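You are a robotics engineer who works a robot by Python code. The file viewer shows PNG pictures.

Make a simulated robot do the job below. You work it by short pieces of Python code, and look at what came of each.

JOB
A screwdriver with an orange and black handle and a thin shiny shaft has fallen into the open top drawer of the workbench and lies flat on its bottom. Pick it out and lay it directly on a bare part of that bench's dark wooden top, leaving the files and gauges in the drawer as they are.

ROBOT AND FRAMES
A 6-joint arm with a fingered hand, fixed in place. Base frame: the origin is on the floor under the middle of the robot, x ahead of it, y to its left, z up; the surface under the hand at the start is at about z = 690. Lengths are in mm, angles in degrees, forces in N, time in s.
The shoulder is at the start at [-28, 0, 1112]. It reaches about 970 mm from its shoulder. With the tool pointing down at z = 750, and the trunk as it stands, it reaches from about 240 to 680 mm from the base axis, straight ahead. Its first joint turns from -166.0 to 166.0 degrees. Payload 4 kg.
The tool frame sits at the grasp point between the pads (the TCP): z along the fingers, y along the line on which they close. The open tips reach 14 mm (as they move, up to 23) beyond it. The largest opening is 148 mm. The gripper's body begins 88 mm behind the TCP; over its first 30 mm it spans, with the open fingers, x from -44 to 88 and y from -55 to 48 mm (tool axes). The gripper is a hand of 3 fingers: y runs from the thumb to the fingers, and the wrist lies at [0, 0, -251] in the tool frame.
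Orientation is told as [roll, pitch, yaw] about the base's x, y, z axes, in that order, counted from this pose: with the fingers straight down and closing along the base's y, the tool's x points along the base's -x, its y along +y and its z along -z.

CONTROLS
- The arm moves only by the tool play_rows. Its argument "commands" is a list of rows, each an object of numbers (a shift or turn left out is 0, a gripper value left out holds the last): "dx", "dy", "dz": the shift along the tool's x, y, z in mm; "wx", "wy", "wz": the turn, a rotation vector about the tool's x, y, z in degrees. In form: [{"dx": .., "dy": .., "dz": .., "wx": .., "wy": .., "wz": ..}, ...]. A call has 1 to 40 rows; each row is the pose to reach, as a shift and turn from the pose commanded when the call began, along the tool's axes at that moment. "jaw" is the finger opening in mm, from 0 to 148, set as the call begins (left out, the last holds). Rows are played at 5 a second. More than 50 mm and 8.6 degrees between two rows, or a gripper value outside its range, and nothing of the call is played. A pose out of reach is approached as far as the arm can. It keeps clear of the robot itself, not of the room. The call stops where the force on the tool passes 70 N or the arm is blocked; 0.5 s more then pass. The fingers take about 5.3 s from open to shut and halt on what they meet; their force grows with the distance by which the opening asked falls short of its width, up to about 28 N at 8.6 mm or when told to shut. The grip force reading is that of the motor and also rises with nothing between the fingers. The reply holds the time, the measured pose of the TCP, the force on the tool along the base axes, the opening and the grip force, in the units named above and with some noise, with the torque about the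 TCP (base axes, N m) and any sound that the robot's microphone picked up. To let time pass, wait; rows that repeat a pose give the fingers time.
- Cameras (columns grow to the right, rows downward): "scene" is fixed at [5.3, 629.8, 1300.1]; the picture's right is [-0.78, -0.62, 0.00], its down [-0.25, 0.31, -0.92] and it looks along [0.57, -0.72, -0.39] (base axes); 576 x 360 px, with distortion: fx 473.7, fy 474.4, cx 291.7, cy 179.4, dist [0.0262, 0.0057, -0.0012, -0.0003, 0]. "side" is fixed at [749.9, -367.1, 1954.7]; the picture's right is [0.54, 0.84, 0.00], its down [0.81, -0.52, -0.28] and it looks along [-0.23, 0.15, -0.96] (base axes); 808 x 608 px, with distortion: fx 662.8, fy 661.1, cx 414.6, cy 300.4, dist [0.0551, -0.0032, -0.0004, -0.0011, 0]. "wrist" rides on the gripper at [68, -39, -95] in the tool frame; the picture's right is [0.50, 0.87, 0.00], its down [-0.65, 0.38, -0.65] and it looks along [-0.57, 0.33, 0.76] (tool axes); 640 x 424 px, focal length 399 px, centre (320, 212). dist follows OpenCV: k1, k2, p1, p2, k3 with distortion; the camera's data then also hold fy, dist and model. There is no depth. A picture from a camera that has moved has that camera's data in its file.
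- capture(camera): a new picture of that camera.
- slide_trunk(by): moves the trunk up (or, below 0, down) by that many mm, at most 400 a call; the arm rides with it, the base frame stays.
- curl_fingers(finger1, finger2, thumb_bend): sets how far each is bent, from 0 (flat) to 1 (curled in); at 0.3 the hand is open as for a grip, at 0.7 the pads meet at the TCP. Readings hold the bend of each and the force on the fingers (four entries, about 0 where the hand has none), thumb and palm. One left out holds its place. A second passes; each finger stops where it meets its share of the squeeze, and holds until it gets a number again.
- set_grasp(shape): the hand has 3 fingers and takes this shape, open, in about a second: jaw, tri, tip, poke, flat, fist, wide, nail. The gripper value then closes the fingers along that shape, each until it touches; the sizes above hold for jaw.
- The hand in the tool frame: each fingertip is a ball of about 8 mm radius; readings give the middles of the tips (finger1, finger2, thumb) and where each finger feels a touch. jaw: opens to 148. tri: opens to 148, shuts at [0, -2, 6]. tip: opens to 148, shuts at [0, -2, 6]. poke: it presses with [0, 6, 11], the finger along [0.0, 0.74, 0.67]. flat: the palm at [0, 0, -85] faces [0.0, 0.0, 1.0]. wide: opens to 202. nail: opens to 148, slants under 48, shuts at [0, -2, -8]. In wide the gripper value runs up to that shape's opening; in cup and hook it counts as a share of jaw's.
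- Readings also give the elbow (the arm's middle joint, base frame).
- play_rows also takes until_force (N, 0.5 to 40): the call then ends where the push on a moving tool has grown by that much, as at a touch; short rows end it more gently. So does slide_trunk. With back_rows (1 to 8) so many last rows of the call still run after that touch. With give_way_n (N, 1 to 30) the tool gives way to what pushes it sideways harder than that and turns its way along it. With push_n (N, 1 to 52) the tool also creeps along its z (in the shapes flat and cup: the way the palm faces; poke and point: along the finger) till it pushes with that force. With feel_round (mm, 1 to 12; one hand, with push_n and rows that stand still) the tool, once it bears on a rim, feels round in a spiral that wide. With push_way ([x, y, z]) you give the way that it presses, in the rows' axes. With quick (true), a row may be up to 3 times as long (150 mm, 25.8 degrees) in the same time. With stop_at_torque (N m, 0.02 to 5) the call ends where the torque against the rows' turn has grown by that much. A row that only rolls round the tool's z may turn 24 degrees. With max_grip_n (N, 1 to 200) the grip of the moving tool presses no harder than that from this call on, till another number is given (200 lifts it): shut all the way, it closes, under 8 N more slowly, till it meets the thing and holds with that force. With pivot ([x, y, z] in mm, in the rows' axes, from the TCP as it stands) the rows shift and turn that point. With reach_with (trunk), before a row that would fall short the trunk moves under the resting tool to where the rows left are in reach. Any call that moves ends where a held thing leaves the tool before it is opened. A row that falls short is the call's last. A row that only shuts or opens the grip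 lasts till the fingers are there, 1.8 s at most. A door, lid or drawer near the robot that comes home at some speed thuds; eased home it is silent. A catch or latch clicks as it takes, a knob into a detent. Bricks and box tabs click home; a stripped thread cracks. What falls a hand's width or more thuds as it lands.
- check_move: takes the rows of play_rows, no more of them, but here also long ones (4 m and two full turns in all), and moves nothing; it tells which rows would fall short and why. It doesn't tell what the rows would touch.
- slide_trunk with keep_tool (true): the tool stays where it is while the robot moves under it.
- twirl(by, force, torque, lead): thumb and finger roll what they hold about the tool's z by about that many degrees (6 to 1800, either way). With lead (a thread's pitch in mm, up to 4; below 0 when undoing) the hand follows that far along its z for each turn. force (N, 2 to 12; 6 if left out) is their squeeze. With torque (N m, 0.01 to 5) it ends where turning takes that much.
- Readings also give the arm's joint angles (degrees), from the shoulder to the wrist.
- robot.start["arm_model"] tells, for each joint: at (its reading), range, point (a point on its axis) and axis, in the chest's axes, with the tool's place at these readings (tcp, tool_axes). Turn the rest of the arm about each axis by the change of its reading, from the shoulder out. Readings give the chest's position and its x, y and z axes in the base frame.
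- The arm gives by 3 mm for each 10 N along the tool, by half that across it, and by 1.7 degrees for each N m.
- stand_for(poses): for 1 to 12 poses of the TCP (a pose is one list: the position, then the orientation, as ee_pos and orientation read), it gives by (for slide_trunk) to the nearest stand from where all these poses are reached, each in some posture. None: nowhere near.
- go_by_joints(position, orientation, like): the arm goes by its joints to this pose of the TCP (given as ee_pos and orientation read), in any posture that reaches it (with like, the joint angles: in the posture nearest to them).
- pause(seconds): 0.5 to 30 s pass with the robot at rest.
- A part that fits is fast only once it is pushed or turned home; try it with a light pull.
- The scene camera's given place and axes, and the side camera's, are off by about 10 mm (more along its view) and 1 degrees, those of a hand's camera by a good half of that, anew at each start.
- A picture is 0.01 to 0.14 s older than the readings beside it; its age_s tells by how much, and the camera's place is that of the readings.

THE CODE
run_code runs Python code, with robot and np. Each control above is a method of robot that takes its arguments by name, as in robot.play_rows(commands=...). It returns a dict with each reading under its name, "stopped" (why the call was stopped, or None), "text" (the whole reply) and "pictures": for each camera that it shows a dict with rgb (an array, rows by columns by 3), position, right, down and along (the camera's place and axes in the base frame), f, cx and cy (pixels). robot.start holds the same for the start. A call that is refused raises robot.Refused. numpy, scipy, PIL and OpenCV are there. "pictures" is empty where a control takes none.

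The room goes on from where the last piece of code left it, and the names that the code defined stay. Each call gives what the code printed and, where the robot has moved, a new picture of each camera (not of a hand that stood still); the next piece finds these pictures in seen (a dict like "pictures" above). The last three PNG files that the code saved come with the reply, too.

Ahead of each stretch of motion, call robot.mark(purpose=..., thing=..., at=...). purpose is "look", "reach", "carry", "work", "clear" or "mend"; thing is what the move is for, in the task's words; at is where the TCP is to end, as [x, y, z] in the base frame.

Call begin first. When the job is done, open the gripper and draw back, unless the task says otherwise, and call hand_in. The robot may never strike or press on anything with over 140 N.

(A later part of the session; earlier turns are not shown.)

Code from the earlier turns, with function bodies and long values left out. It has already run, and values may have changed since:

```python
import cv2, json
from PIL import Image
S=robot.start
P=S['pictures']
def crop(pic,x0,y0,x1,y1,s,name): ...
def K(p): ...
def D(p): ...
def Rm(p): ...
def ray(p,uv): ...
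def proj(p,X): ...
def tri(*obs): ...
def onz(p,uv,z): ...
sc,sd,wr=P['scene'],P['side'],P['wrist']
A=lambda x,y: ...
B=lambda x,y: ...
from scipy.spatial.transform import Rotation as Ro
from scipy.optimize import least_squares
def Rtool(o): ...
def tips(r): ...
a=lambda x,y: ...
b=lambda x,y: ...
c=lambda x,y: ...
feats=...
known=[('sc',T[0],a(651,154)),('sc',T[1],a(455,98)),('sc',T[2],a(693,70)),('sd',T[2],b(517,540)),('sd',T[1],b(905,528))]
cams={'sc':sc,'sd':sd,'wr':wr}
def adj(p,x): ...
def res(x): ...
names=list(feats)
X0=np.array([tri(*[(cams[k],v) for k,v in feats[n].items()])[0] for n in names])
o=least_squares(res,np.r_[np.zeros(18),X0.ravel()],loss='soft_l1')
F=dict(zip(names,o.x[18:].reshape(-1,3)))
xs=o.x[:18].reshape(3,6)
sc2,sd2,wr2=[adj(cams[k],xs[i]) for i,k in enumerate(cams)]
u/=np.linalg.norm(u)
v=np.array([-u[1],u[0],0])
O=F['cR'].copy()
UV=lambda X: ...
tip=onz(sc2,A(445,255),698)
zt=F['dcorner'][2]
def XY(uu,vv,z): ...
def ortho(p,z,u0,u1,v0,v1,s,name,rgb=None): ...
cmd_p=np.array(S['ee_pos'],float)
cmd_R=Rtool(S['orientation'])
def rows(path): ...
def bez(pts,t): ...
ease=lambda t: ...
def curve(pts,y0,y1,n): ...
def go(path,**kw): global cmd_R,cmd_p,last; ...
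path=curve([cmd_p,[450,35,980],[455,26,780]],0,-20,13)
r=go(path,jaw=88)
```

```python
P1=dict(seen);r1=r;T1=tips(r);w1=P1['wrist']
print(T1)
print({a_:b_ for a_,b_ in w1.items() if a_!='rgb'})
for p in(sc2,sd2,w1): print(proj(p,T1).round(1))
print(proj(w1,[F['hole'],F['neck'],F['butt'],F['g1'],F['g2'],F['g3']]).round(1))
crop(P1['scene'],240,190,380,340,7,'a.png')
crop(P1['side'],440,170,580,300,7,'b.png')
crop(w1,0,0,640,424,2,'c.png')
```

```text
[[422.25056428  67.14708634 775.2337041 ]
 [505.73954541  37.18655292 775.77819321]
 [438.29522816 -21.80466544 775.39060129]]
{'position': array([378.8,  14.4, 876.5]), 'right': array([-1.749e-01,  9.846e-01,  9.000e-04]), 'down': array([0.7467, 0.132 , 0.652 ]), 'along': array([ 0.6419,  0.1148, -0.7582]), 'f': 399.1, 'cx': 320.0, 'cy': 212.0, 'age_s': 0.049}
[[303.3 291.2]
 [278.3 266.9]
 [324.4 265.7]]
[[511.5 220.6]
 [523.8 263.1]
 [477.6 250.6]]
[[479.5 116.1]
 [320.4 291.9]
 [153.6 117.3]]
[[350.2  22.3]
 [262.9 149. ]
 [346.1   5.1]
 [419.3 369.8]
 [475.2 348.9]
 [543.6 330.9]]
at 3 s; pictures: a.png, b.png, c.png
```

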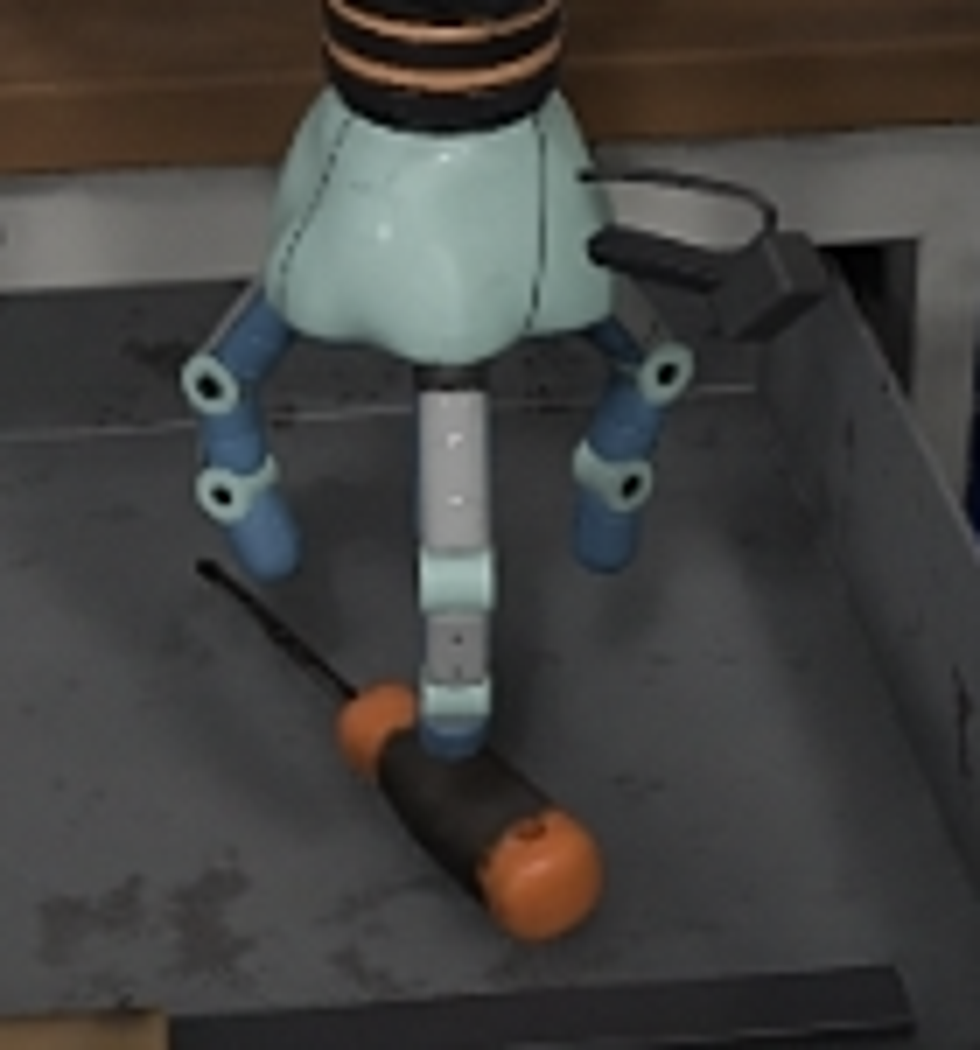

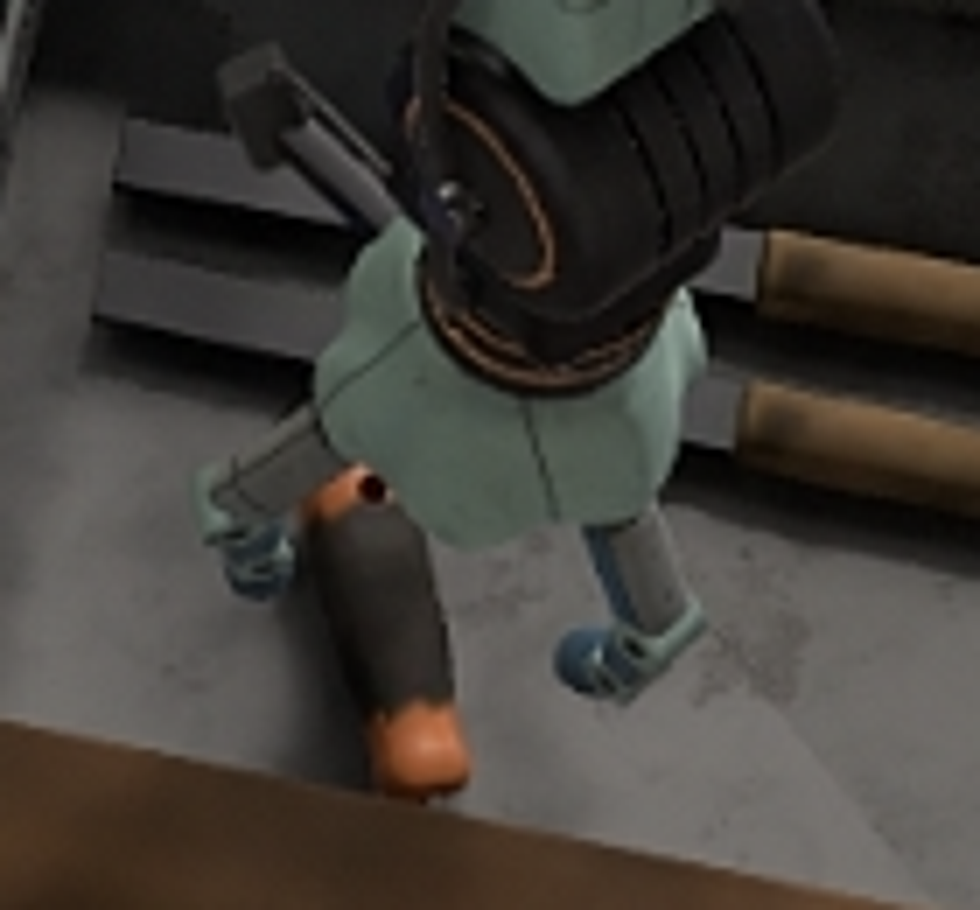

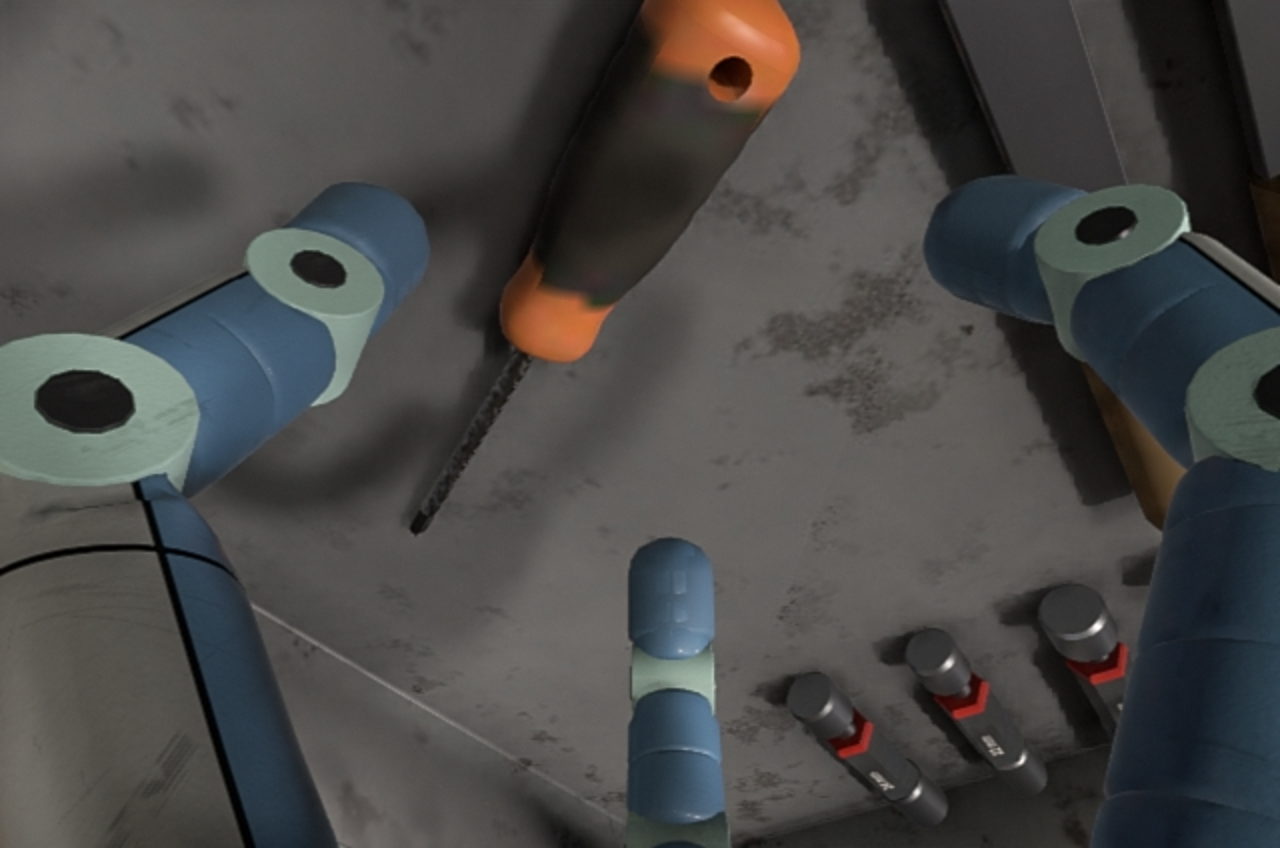

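```python
a1=lambda x,y:(240+x/7-.5,190+y/7-.5)
b1=lambda x,y:(440+x/7-.5,170+y/7-.5)
c1=lambda x,y:(x/2-.5,y/2-.5)
feats['hole']['w1']=c1(731,78)
feats['neck']['w1']=c1(553,312)
feats['tip']={'sc':A(445,255),'w1':c1(417,529)}
feats['g1']['w1']=c1(848,732);feats['g2']['w1']=c1(962,694);feats['g3']['w1']=c1(1098,660)
known2=known+[('sc',T1[0],a1(452,730)),('sc',T1[1],a1(271,551)),('sc',T1[2],a1(603,545)),('sd',T1[1],b1(585,660)),('sd',T1[2],b1(263,568)),
 ('w1',T1[0],c1(984,240)),('w1',T1[1],c1(671,579)),('w1',T1[2],c1(368,243))]
Rw0=Rtool(S['orientation']);Rw1=Rtool(r1['orientation'])
def adjw(p,Rt,x): return adj(p,np.r_[Rt@x[:3],Rt@x[3:]])
def mk(x): return {'sc':adj(sc,x[:6]),'sd':adj(sd,x[6:12]),'wr':adjw(wr,Rw0,x[12:18]),'w1':adjw(w1,Rw1,x[12:18])}
names=list(feats);c0=mk(np.zeros(18))
X0=np.array([tri(*[(c0[k],v_) for k,v_ in feats[n].items()])[0] for n in names])
def res2(x):
    cs=mk(x);X=x[18:].reshape(-1,3);r=[]
    for n,Xn in zip(names,X):
        for k,uv in feats[n].items(): r+=list((proj(cs[k],Xn)[0]-uv)/(1.5 if k=='w1' else .8))
    for k,Xk,uv in known2: r+=list((proj(cs[k],Xk)[0]-uv)/(3 if k=='w1' else 1.))
    r+=list(x[:18]/np.array([8,8,8,.6,.6,.6]*2+[5,5,5,.5,.5,.5]))
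    return np.array(r)
o=least_squares(res2,np.r_[np.zeros(18),X0.ravel()],loss='soft_l1')
print(o.x[:18].reshape(3,6).round(2),np.abs(o.fun).max(),o.fun.std())
F=dict(zip(names,o.x[18:].reshape(-1,3)));xc=o.x[:18].copy();C=mk(xc)
for n in names: print(n,F[n].round(1),UV(F[n]))
# handle outline in tool frame
toT=lambda X:(Rw1.T@(X-np.array(r1['ee_pos']))).round(1)
for n in('hole','butt','neck','tip'):print(n,toT(F[n]))
zc=F['butt'][2]
for q in (B(480,444),B(543,745),B(437,500),B(536,480),B(455,580),B(556,556),B(497,680),B(570,662)): print('h',toT(onz(C['sd'],q,zc))))
for q in (c1(940,0),c1(1007,172)): X=onz(C['w1'],q,F['ft1'][2]);print('file edge',toT(X),UV(X))
```

```text
Traceback (most recent call last):
  File "code8", line 31
    for q in (B(480,444),B(543,745),B(437,500),B(536,480),B(455,580),B(556,556),B(497,680),B(570,662)): print('h',toT(onz(C['sd'],q,zc))))
                                                                                                                                         ^
SyntaxError: unmatched ')'
at 3 s; pictures: none, as the robot has not moved
```

```python
a1=lambda x,y:(240+x/7-.5,190+y/7-.5)
b1=lambda x,y:(440+x/7-.5,170+y/7-.5)
c1=lambda x,y:(x/2-.5,y/2-.5)
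feats['hole']['w1']=c1(731,78)
feats['neck']['w1']=c1(553,312)
feats['tip']={'sc':A(445,255),'w1':c1(417,529)}
feats['g1']['w1']=c1(848,732);feats['g2']['w1']=c1(962,694);feats['g3']['w1']=c1(1098,660)
known2=known+[('sc',T1[0],a1(452,730)),('sc',T1[1],a1(271,551)),('sc',T1[2],a1(603,545)),('sd',T1[1],b1(585,660)),('sd',T1[2],b1(263,568)),
 ('w1',T1[0],c1(984,240)),('w1',T1[1],c1(671,579)),('w1',T1[2],c1(368,243))]
Rw0=Rtool(S['orientation']);Rw1=Rtool(r1['orientation'])
def adjw(p,Rt,x): return adj(p,np.r_[Rt@x[:3],Rt@x[3:]])
def mk(x): return {'sc':adj(sc,x[:6]),'sd':adj(sd,x[6:12]),'wr':adjw(wr,Rw0,x[12:18]),'w1':adjw(w1,Rw1,x[12:18])}
names=list(feats);c0=mk(np.zeros(18))
X0=np.array([tri(*[(c0[k],v_) for k,v_ in feats[n].items()])[0] for n in names])
def res2(x):
    cs=mk(x);X=x[18:].reshape(-1,3);r=[]
    for n,Xn in zip(names,X):
        for k,uv in feats[n].items(): r+=list((proj(cs[k],Xn)[0]-uv)/(1.5 if k=='w1' else .8))
    for k,Xk,uv in known2: r+=list((proj(cs[k],Xk)[0]-uv)/(3 if k=='w1' else 1.))
    r+=list(x[:18]/np.array([8,8,8,.6,.6,.6]*2+[5,5,5,.5,.5,.5]))
    return np.array(r)
o=least_squares(res2,np.r_[np.zeros(18),X0.ravel()],loss='soft_l1')
print(o.x[:18].reshape(3,6).round(2),np.abs(o.fun).max(),o.fun.std())
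F=dict(zip(names,o.x[18:].reshape(-1,3)));xc=o.x[:18].copy();C=mk(xc)
for n in names: print(n,F[n].round(1),UV(F[n]))
toT=lambda X:(Rw1.T@(X-np.array(r1['ee_pos']))).round(1)
for n in('hole','butt','neck','tip'):print(n,toT(F[n]))
zc=F['butt'][2]
for q in (B(480,444),B(543,745),B(437,500),B(536,480),B(455,580),B(556,556),B(497,680),B(570,662)): print('h',toT(onz(C['sd'],q,zc)))
for q in (c1(940,0),c1(1007,172)):
    X=onz(C['w1'],q,F['ft1'][2]);print('file edge',toT(X),UV(X))
```

```text
[[ 0.13 -8.68 -2.22  0.39  0.12 -0.01]
 [-3.74  3.32 -6.28  0.41  0.11  0.15]
 [ 0.42 -7.56 -6.19 -0.1   0.27  0.17]] 1.5127743776476854 0.4182972706778631
hole [421.   33.7 722. ] [555.4 144.1 722. ]
butt [418.3  32.2 706.3] [552.4 144.9 706.3]
neck [491.3   5.1 704.3] [584.8  74.1 704.3]
ft1 [326.8   1.  702.8] [465.8 187.7 702.8]
ft2 [312.9  15.5 701.9] [466.2 207.8 701.9]
fh [532.7 217.2 701.1] [764.2 194.5 701.1]
cL [827.3 238.2 877.1] [9.871e+02 7.000e-01 8.771e+02]
cR [ 134.6 -460.4  878.5] [  3.4  -1.9 878.5]
brass [ 694.1 -379.2  908.1] [ 455.8 -340.9  908.1]
ring [ 700.5 -259.8  902.2] [ 544.9 -261.   902.2]
ring2 [ 756.5 -159.6  918.6] [ 655.4 -230.1  918.6]
g2 [656.6 196.2 699.6] [836.8  91.9 699.6]
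g3 [619.9 236.7 701.7] [839.6 146.5 701.7]
g4 [587.3 270.2 702.1] [840.3 193.3 702.1]
g5 [548.  308.  700.1] [839.4 247.7 700.1]
knot [683.5  65.2 880.3] [763.1 -19.6 880.3]
dcorner [553.2 447.2 783.9] [941.6 342.4 783.9]
dcornerB [549.2 446.3 689.8] [938.2 344.5 689.8]
g1 [695.5 159.5 699.8] [838.3  38.4 699.8]
tip [595.5 -33.  693.4] [631.4 -26.6 693.4]
hole [35.  -5.7 59.6]
butt [37.  -8.  75.3]
neck [-40.8  -8.5  77.2]
tip [-151.8   -8.6   87.8]
h [54.1 -5.8 75.3]
h [-53.4 -11.7  75.1]
h [ 37.6 -24.8  75.3]
h [37.6  9.3 75.2]
h [  8.7 -25.9  75.3]
h [ 9.8  9.1 75.2]
h [-28.3 -20.9  75.2]
h [-27.3   4.2  75.1]
file edge [64.7 27.8 78.8] [573.3 185.1 702.8]
file edge [45.4 67.2 78.7] [617.1 184.2 702.8]
at 3 s; pictures: none, as the robot has not moved
```

```python
robot.mark(purpose='reach',thing='screwdriver',at=[455.5,26.5,706])
r=go(curve([cmd_p,[455.5,26.5,706]],-20,-20,8))
```

```text
time_s: 5.0
ee_pos: [456.4, 26.8, 706.4]
orientation: [-0.2, 0.2, -19.8]
wrist_force: [0.0, 0.3, -0.2]
wrist_torque: [0.03, -0.03, -0.02]
grip_width: 87.6
grasp_force: 0.1
shape: jaw
bend: [0.46, 0.47, 0.46]
finger forces: [0.1, 0.0, 0.0, 0.0, 0.1, 0.1]
fingertips: [[45.4, 26.1, 6.3], [-43.3, 26.5, 5.6], [-0.1, -52.0, 6.2]]
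joint angles: [-3.1, 50.7, 0.0, 102.7, -1.5, 18.6, -65.5]
elbow: [312.6, 17.7, 1275.6]
joints allow a turn about the tool's z of: [240.0, -100.0]
trunk travel left (down, up): [-263.0, 54.0]
chest position: [-57.4, 0.6, 1115.8]
chest axes: [[0.9896, 0.0, -0.144], [0.0, 1.0, 0.0001], [0.144, -0.0001, 0.9896]]
at 5 s; pictures: scene, wrist, side
```

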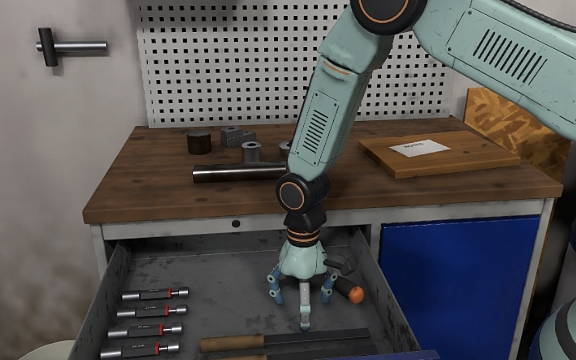

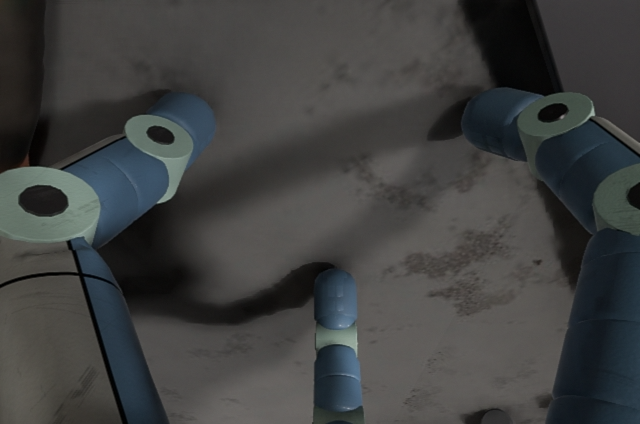

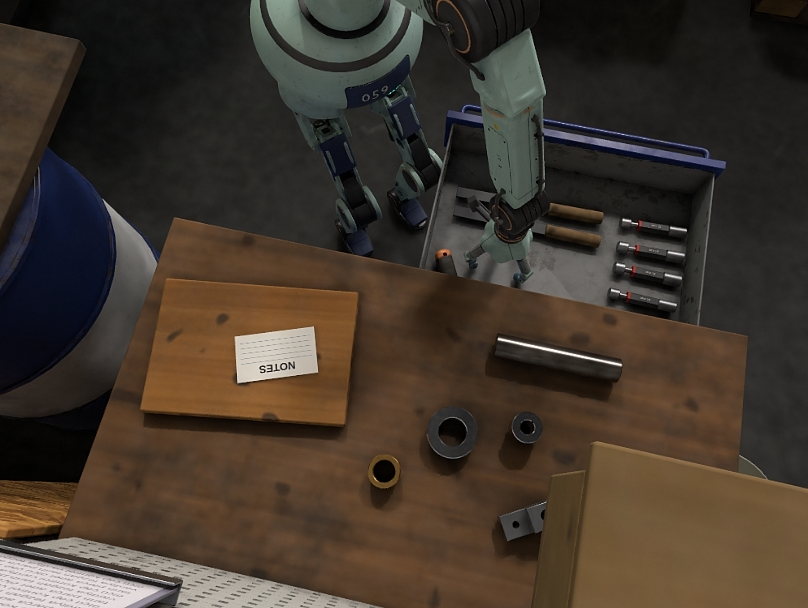

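```python
P2a=dict(seen);r2=r
P2={k:robot.capture(camera=k)['pictures'][k] for k in('scene','side','wrist')}
def orange(p,box):
    im=np.asarray(p['rgb']).astype(np.uint8);h=cv2.cvtColor(im,cv2.COLOR_RGB2HSV)
    m=((h[...,0]<14)&(h[...,1]>140)&(h[...,2]>95)).astype(np.uint8);mm=np.zeros_like(m);x0,y0,x1,y1=box;mm[y0:y1,x0:x1]=m[y0:y1,x0:x1]
    n,l,st,ce=cv2.connectedComponentsWithStats(mm);return [(ce[i].round(1),int(st[i,4])) for i in range(1,n) if st[i,4]>8]
for PP in(P2a,P2): print(orange(PP['scene'],(250,240,420,340)),orange(PP['side'],(420,220,520,268)))
crop(P2['scene'],260,210,420,350,7,'a.png')
crop(P2['side'],400,170,560,310,7,'b.png')
crop(P2['wrist'],0,0,640,424,2,'c.png')
```

```text
[(array([356.3, 294.5]), 159)] [(array([439.1, 253.7]), 25)]
[(array([356.3, 294.5]), 159)] [(array([439.2, 253.8]), 26)]
at 5 s; pictures: a.png, b.png, c.png
```

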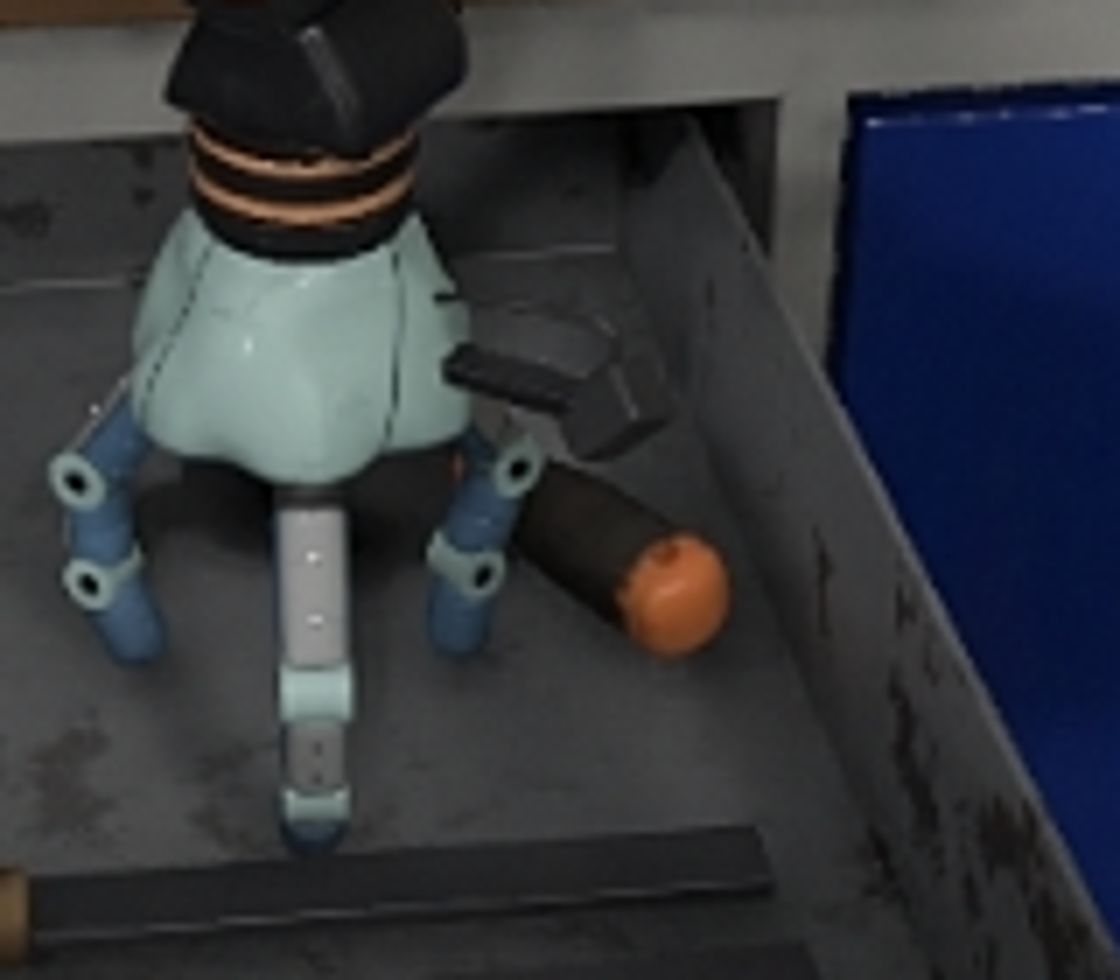

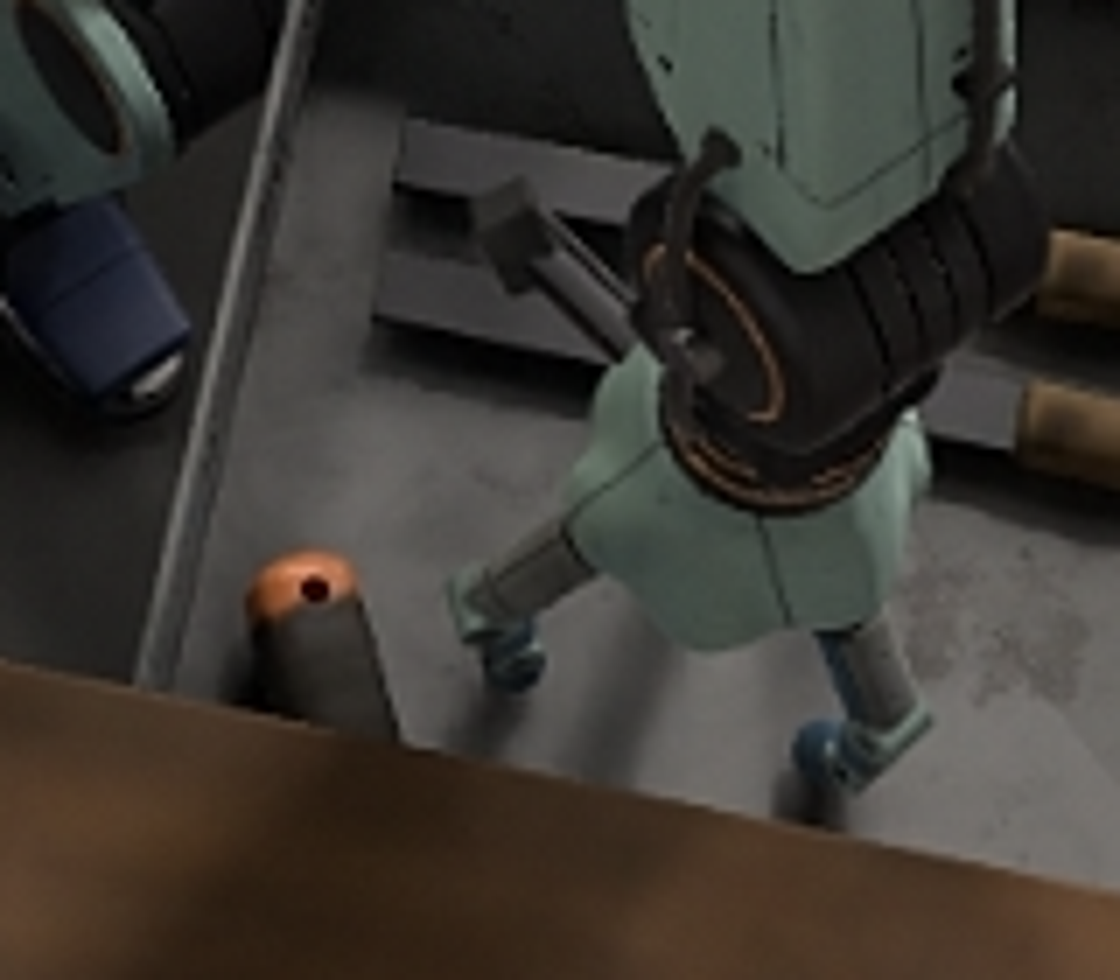

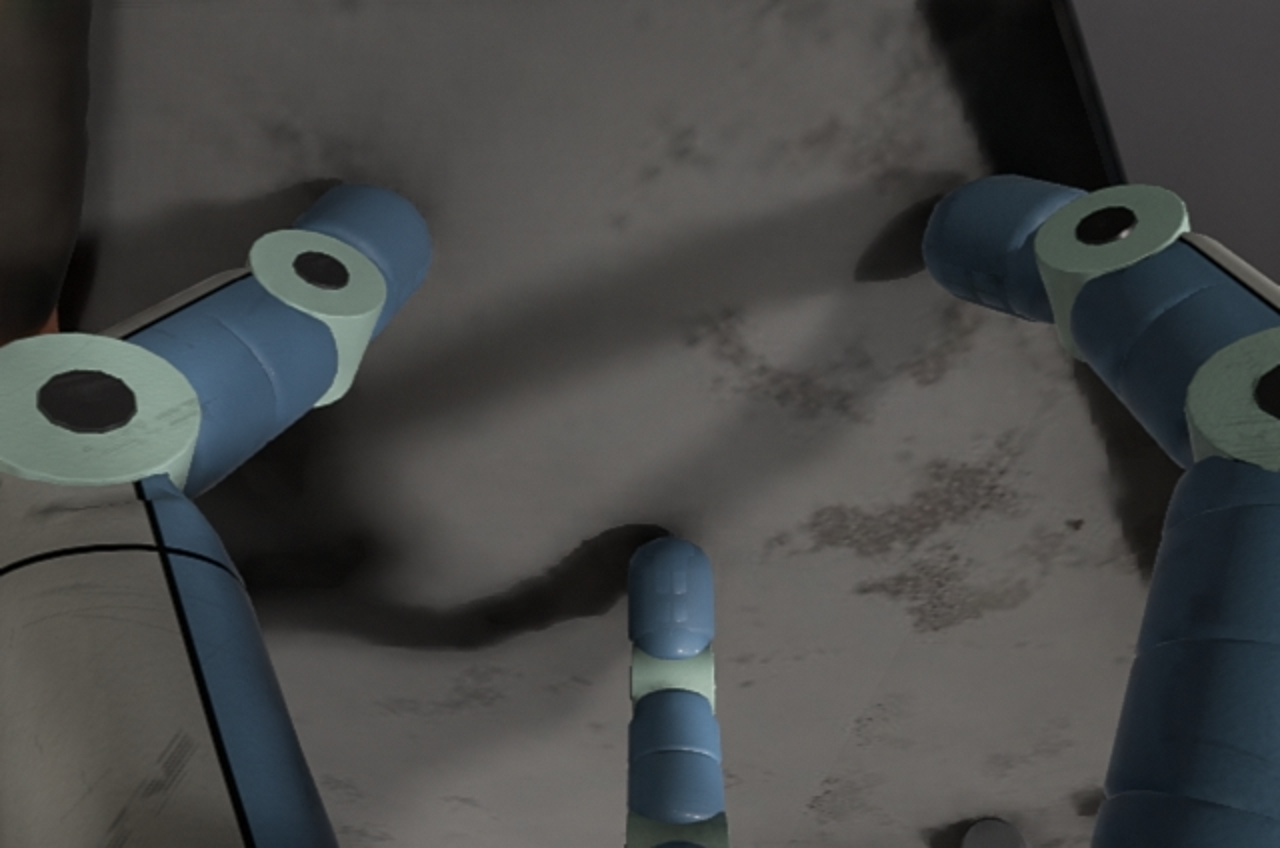

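```python
a2=lambda x,y:(260+x/7-.5,210+y/7-.5)
b2=lambda x,y:(400+x/7-.5,170+y/7-.5)
cs_,cd_=C['sc'],C['sd']
w2=adjw(P2['wrist'],Rtool(r2['orientation']),xc[12:18])
hole2=tri((cs_,a2(664,552)),(cd_,b2(315,588)));print(hole2,UV(hole2[0]))
butt2=tri((cs_,a2(674,596)),(cd_,b2(302,603)));print(butt2,UV(butt2[0]))
for q in(b2(247,612),b2(358,585),b2(400,740),b2(280,715)):X=onz(cd_,q,706);print('side edge',X,UV(X))
for q in(c1(90,0),c1(88,150),c1(75,250),c1(56,315)):X=onz(w2,q,706);print('wrist edge',X,UV(X))
X=onz(cs_,a2(453,465),704.5);print('collar left',X,UV(X))
X=onz(cs_,A(541,372),704.5);print('old collar left',X,UV(X),UV(F['neck']))
# wall + bench frame
for q in (b2(140,685),b2(290,10)):X=onz(cd_,q,784);print('wall top',UV(X))
for q in (b2(172,690),b2(305,90)):X=onz(cd_,q,689);print('wall bot',UV(X))
for q in (a2(615,247),a2(850,780)):X=onz(cs_,q,689);print('wall bot sc',UV(X))
def onplane(p,uv,n,d0):
    o_,d=ray(p,uv);return o_+d*(d0-(o_-O)@n)/(d@n)
for q in (a2(692,120),a2(1110,830)):print('wall top sc',UV(onplane(cs_,q,u,431)))
for q in (a(900,283),a(900,322)):print('top front',UV(onplane(cs_,q,v,0)))
for q in (b2(0,660),b2(560,775),b2(1120,890)):print('edge',UV(onz(cd_,q,878)))
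print('lock',UV(tri((cs_,a(527,371)),(C['wr'],c(135,313)))[0]))
print('tcp',UV(np.array(r2['ee_pos'])),[UV(t) for t in tips(r2)])
crop(P2['scene'],240,100,400,340,5,'a.png')
crop(P['scene'],190,0,340,170,6,'b.png')
```

```text
(array([394.6, -63.5, 720.9]), [np.float64(0.0), np.float64(0.0)]) [468.   94.2 720.9]
(array([391.9, -65.5, 705.7]), [np.float64(0.2), np.float64(0.2)]) [464.6  94.7 705.7]
side edge [386.2 -80.2 706. ] [450.2  88.3 706. ]
side edge [396.2 -49.  706. ] [479.4 103.3 706. ]
side edge [441.6 -64.6 706. ] [500.4  60.1 706. ]
side edge [417.2 -89.1 706. ] [465.8  60.1 706. ]
wrist edge [410.8 -52.2 706. ] [487.4  90.7 706. ]
wrist edge [429.5 -57.2 706. ] [497.1  73.9 706. ]
wrist edge [445.  -62.8 706. ] [504.  59. 706.]
wrist edge [456.9 -68.7 706. ] [508.3  46.4 706. ]
collar left [478.7 -80.  704.5] [515.6  22.9 704.5]
old collar left [501.   16.  704.5] [599.4  74.9 704.5] [584.8  74.1 704.3]
wall top [430.1  33.4 784. ]
wall top [428.2 236.  784. ]
wall bot [433.4  66.6 689. ]
wall bot [431.9 260.4 689. ]
wall bot sc [ 432.8 -119.5  689. ]
wall bot sc [429.8 156.9 689. ]
wall top sc [431.  -37.1 785.1]
wall top sc [431.  321.7 814.5]
top front [443.1   0.  882.9]
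top front [441.5   0.  853.2]
edge [ 4.012e+02 -1.000e-01  8.780e+02]
edge [5.405e+02 7.000e-01 8.780e+02]
edge [677.5   1.3 878. ]
lock [698.   -7.3 827.4]
tcp [575.5 114.1 706.4] [array([579.9, 166.3, 700.2]), array([617.9,  86.2, 700.6]), array([528.5,  92. , 700.4])]
at 5 s; pictures: a.png, b.png
```

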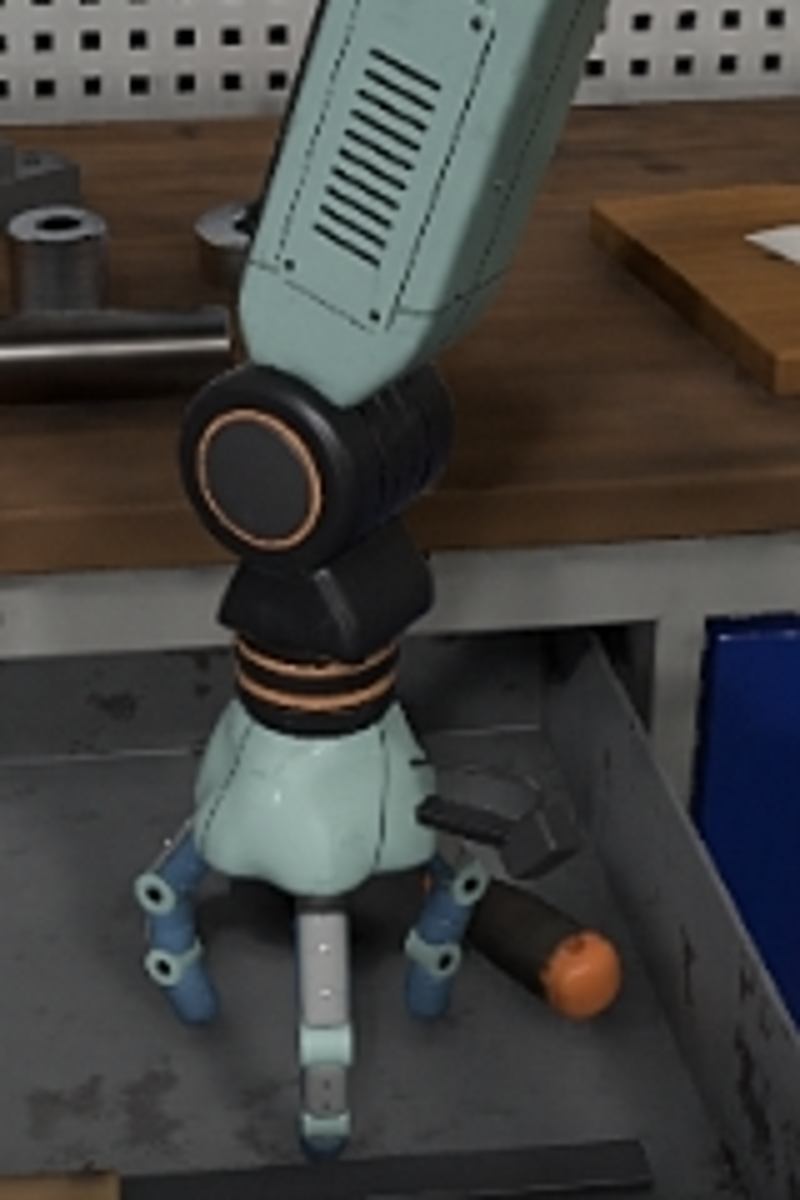

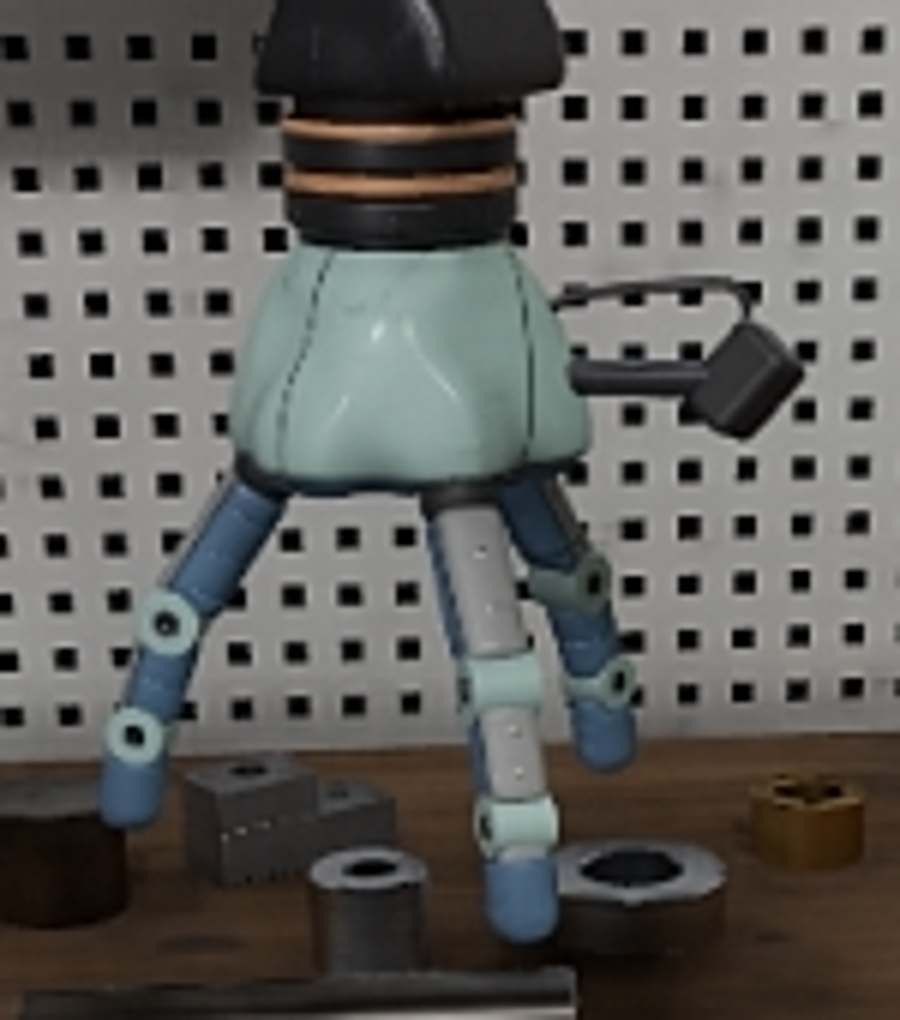

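```python
R2=Rtool(r2['orientation']);p2=np.array(r2['ee_pos'])
for n,qs,qw in(('PIP',a2(518,466),c1(86,401)),('DIP',a2(483,576),c1(321,270))):
    X,e=tri((cs_,qs),(w2,qw));print(88,n,(R2.T@(X-p2)).round(1),e)
a0=lambda x,y:(190+x/6-.5,y/6-.5)
for n,qs,qw in(('PIP',a0(595,582),(46,200)),('DIP',a0(620,680),(58,91))):
    X,e=tri((cs_,qs),(C['wr'],qw));print(148,n,(Rw0.T@(X-S['ee_pos'])).round(1),e)
# camera body corners (in the camera's radial plane)
nrm=Rw0@np.array([.5,.866,0])
for q in(a0(742,438),a0(804,372),a0(750,322),a0(685,395)):
    o_,d=ray(cs_,q);X=o_+d*((np.array(S['ee_pos'])-o_)@nrm)/(d@nrm);t=Rw0.T@(X-S['ee_pos']);print('cam r,z',np.hypot(*t[:2]).round(),t[2].round())
ax=np.array([0.44,-0.898]);ax/=np.linalg.norm(ax)
hc=XY(*(np.array([464.6,94.7])+37*ax),706)
Rg=Rtool([0,0,-19])
G=hc+Rg@np.array([0,39,0]);print('handle',hc,UV(hc),'grasp',G,UV(G))
for n,t in(('thumb tip',[0,-70,6]),('DIP outer',[9,-80,-17]),('PIP outer',[9,-75,-48]),('f1',[61,35,6]),('f2',[-61,35,6]),('cam',[87,-50,-103]),('camlow',[74,-43,-85])):print(n,UV(G+Rg@np.array(t)))
```

```text
88 PIP [ 11.4 -64.8 -50.4] [np.float64(1.3), np.float64(1.3)]
88 DIP [  6.5 -56.3 -13.6] [np.float64(1.8), np.float64(1.8)]
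148 PIP [  8.2 -64.2 -48.9] [np.float64(1.8), np.float64(1.8)]
148 DIP [  6.3 -77.3 -16.6] [np.float64(1.9), np.float64(1.9)]
cam r,z 87.0 -99.0
cam r,z 103.0 -116.0
cam r,z 89.0 -128.0
cam r,z 72.0 -110.0
handle [426.86792217 -77.41745438 706.        ] [480.9  61.5 706. ] grasp [439.56508019 -40.54222993 706.        ] [516.   78.5 706. ]
thumb tip [453.   47.9 700. ]
DIP outer [440.1  51.7 723. ]
PIP outer [444.6  53.8 754. ]
f1 [520.8 148.7 700. ]
f2 [574.1  38.9 700. ]
cam [433.  134.9 809. ]
camlow [445.  126.3 791. ]
at 5 s; pictures: none, as the robot has not moved
```

```python
Gc=G-np.array([0.8,0.3,0])
top=Gc+[0,0,42]
robot.mark(purpose='mend',thing='screwdriver',at=[float(x) for x in top])
path=curve([cmd_p,cmd_p+[0,0,55],cmd_p+[-2,-8,62],top+[0,0,14],top],-20,-19,11)
for p,o_ in path: print(UV(p),UV(p+Rtool(o_)@[0,-66,14]))
r=go(path,jaw=124)
```

```text
[574.7 114.5 710.3] [514.8  86.7 696.3]
[574.4 114.4 721.7] [514.5  86.5 707.7]
[572.8 113.4 736.1] [513.   85.4 722.1]
[568.2 110.7 749. ] [508.5  82.6 735. ]
[559.4 105.4 757.4] [499.8  77.2 743.4]
[546.8  97.8 760.6] [487.2  69.4 746.6]
[533.3  89.7 759.5] [473.8  61.2 745.5]
[522.7  83.4 756.1] [463.2  54.7 742.1]
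[517.   79.9 752.1] [457.6  51.2 738.1]
[515.3  78.9 749.1] [455.9  50.1 735.1]
[515.2  78.9 748. ] [455.8  50.  734. ]
time_s: 7.3
ee_pos: [440.8, -39.4, 749.1]
orientation: [0.1, 0.0, -18.8]
wrist_force: [-0.7, 0.3, 0.2]
wrist_torque: [-0.04, 0.03, -0.01]
grip_width: 123.0
grasp_force: 0.0
shape: jaw
bend: [0.36, 0.37, 0.37]
finger forces: [0.0, 0.0, 0.0, 0.1, 0.0, 0.1]
fingertips: [[61.1, 35.2, 6.1], [-60.6, 34.3, 5.8], [0.0, -69.5, 6.2]]
joint angles: [4.7, 43.8, 0.0, 108.4, 2.3, 19.6, -77.9]
elbow: [291.3, -25.2, 1313.0]
joints allow a turn about the tool's z of: [250.0, -90.0]
trunk travel left (down, up): [-263.0, 54.0]
chest position: [-57.5, 0.7, 1115.8]
chest axes: [[0.9896, 0.0, -0.1439], [0.0, 1.0, 0.0], [0.1439, 0.0, 0.9896]]
at 7 s; pictures: scene, wrist, side
```

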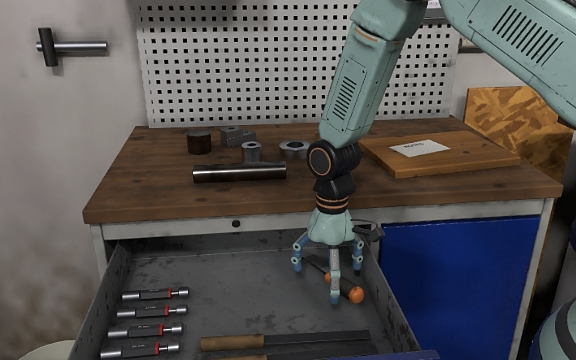

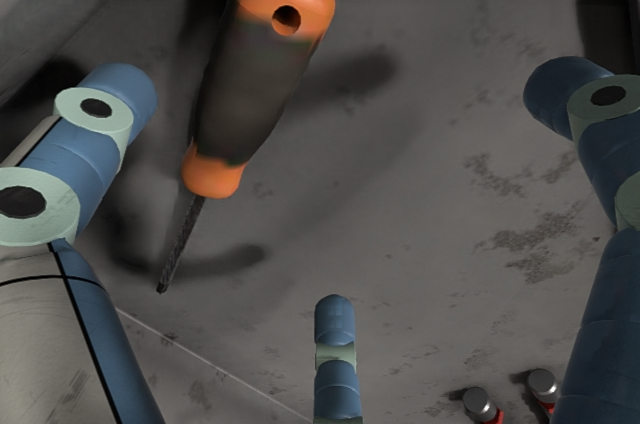

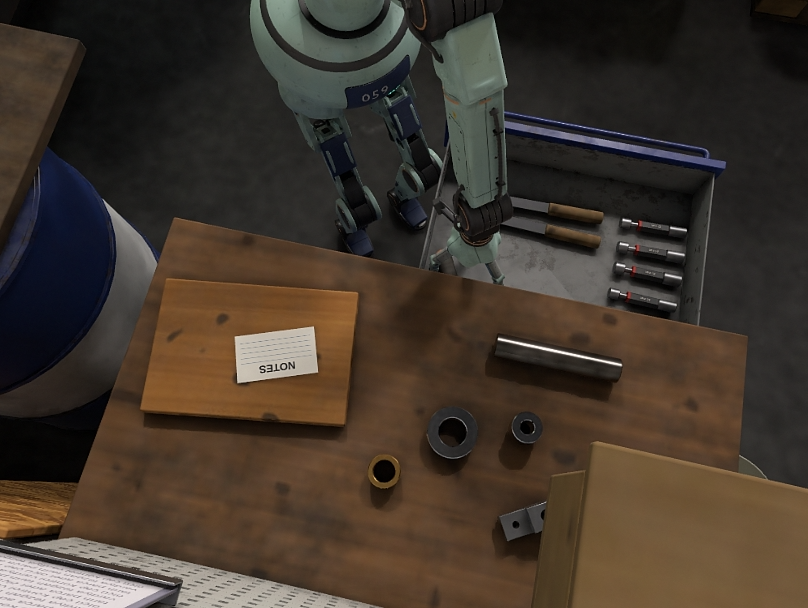

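```python
P3=dict(seen);r3=r;R3=Rtool(r['orientation']);p3=np.array(r['ee_pos'])
w3=adjw(P3['wrist'],R3,xc[12:18]);t3=lambda X:(R3.T@(X-p3)).round(1)
for n,q,z in(('hole',(286,20),721.5),('neck',(212,171),704.3),('tip',(161,291),693.4),('L',(205,75),706),('R',(296,92),706)):
    X=onz(w3,q,z);print(n,t3(X),UV(X))
print(UV(p3),[UV(t) for t in tips(r)])
crop(P3['scene'],270,190,420,330,7,'a.png')
crop(P3['side'],400,180,530,300,8,'b.png')
```

```text
hole [ 32.7 -37.3  27.5] [469.9  91.4 721.5]
neck [-44.3 -36.6  44.7] [504.3  22.5 704.3]
tip [-155.2  -32.5   55.6] [556.8 -75.2 693.4]
L [ -3.3 -53.7  43. ] [470.9  51.9 706. ]
R [  7.5 -21.5  43.1] [495.1  75.7 706. ]
[517.6  78.4 749.1] [array([522.4, 148.8, 743.1]), array([575.1,  39.1, 743.4]), array([455.2,  47.9, 742.8])]
at 7 s; pictures: a.png, b.png
```

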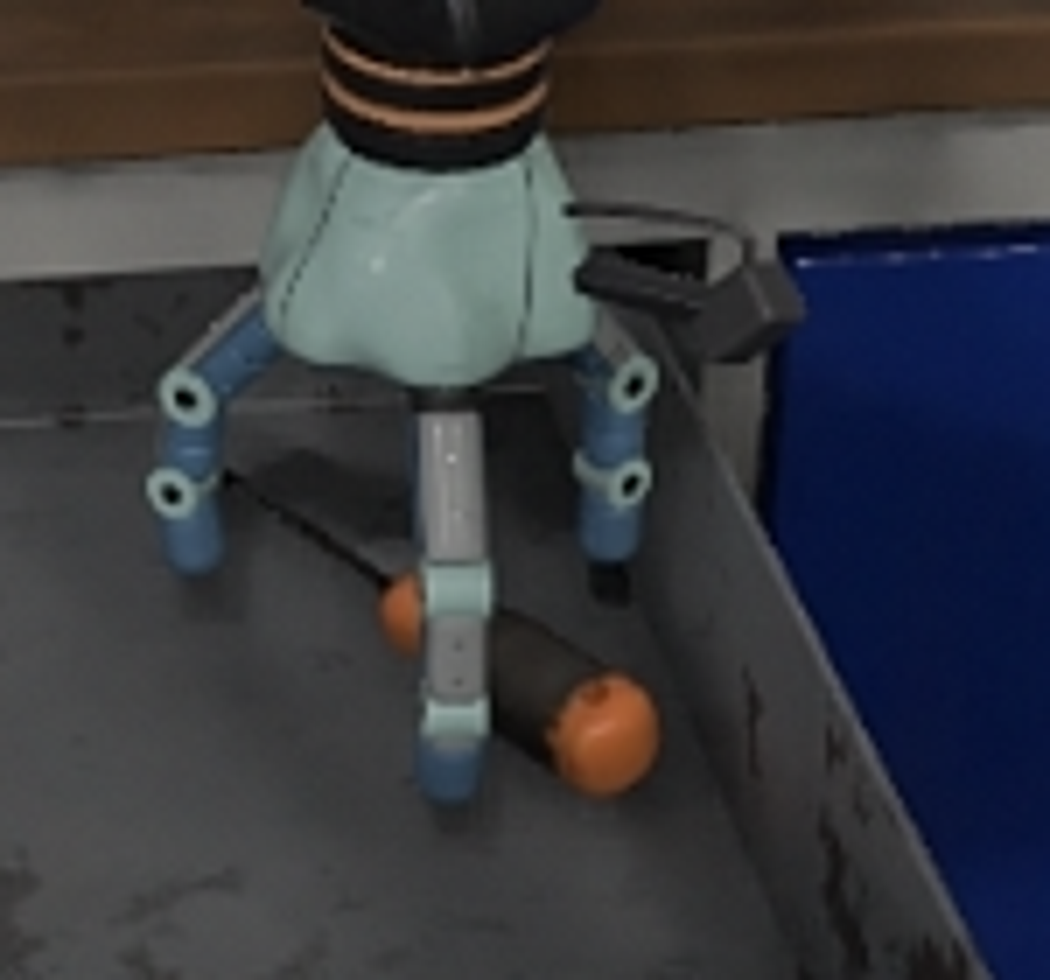

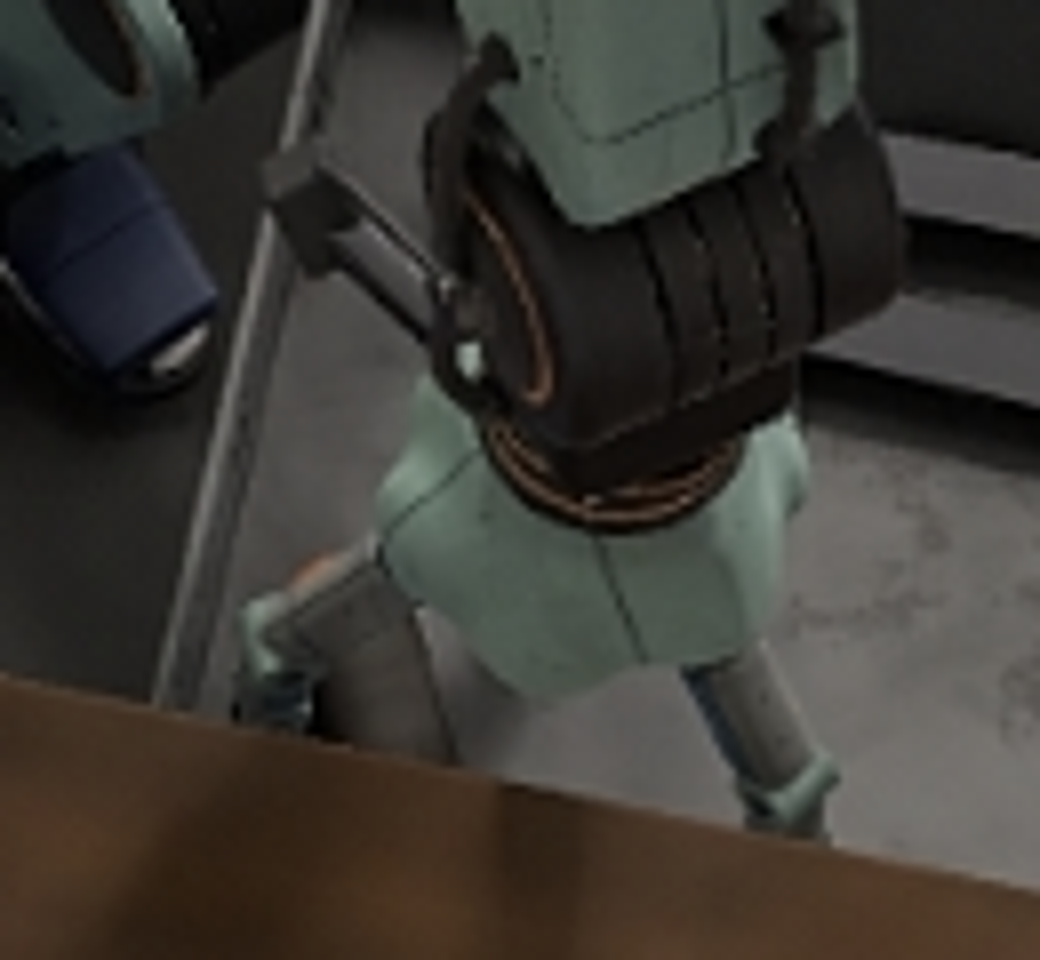

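```python
tgt=np.array([cmd_p[0],cmd_p[1],705.5])
robot.mark(purpose='reach',thing='screwdriver',at=[float(x) for x in tgt])
p0=cmd_p.copy()
r=go([(p0+(tgt-p0)*i/9,[0,0,-19]) for i in range(1,10)],until_force=5)
```

```text
time_s: 9.5
ee_pos: [438.4, -41.0, 706.2]
orientation: [0.1, 0.0, -18.9]
wrist_force: [0.1, 0.1, 1.1]
wrist_torque: [0.03, -0.02, 0.01]
grip_width: 123.0
grasp_force: 0.0
shape: jaw
bend: [0.36, 0.37, 0.37]
finger forces: [0.0, 0.0, 0.0, 0.0, 0.1, 0.1]
fingertips: [[61.1, 35.2, 6.1], [-60.6, 34.3, 5.8], [0.0, -69.5, 6.2]]
joint angles: [4.8, 49.7, 0.0, 106.1, 2.7, 15.9, -78.4]
elbow: [308.2, -24.6, 1279.1]
joints allow a turn about the tool's z of: [250.0, -90.0]
trunk travel left (down, up): [-263.0, 54.0]
chest position: [-57.4, 0.7, 1115.8]
chest axes: [[0.9896, 0.0, -0.1439], [0.0, 1.0, 0.0], [0.1439, 0.0, 0.9896]]
at 10 s; pictures: scene, wrist, side
```

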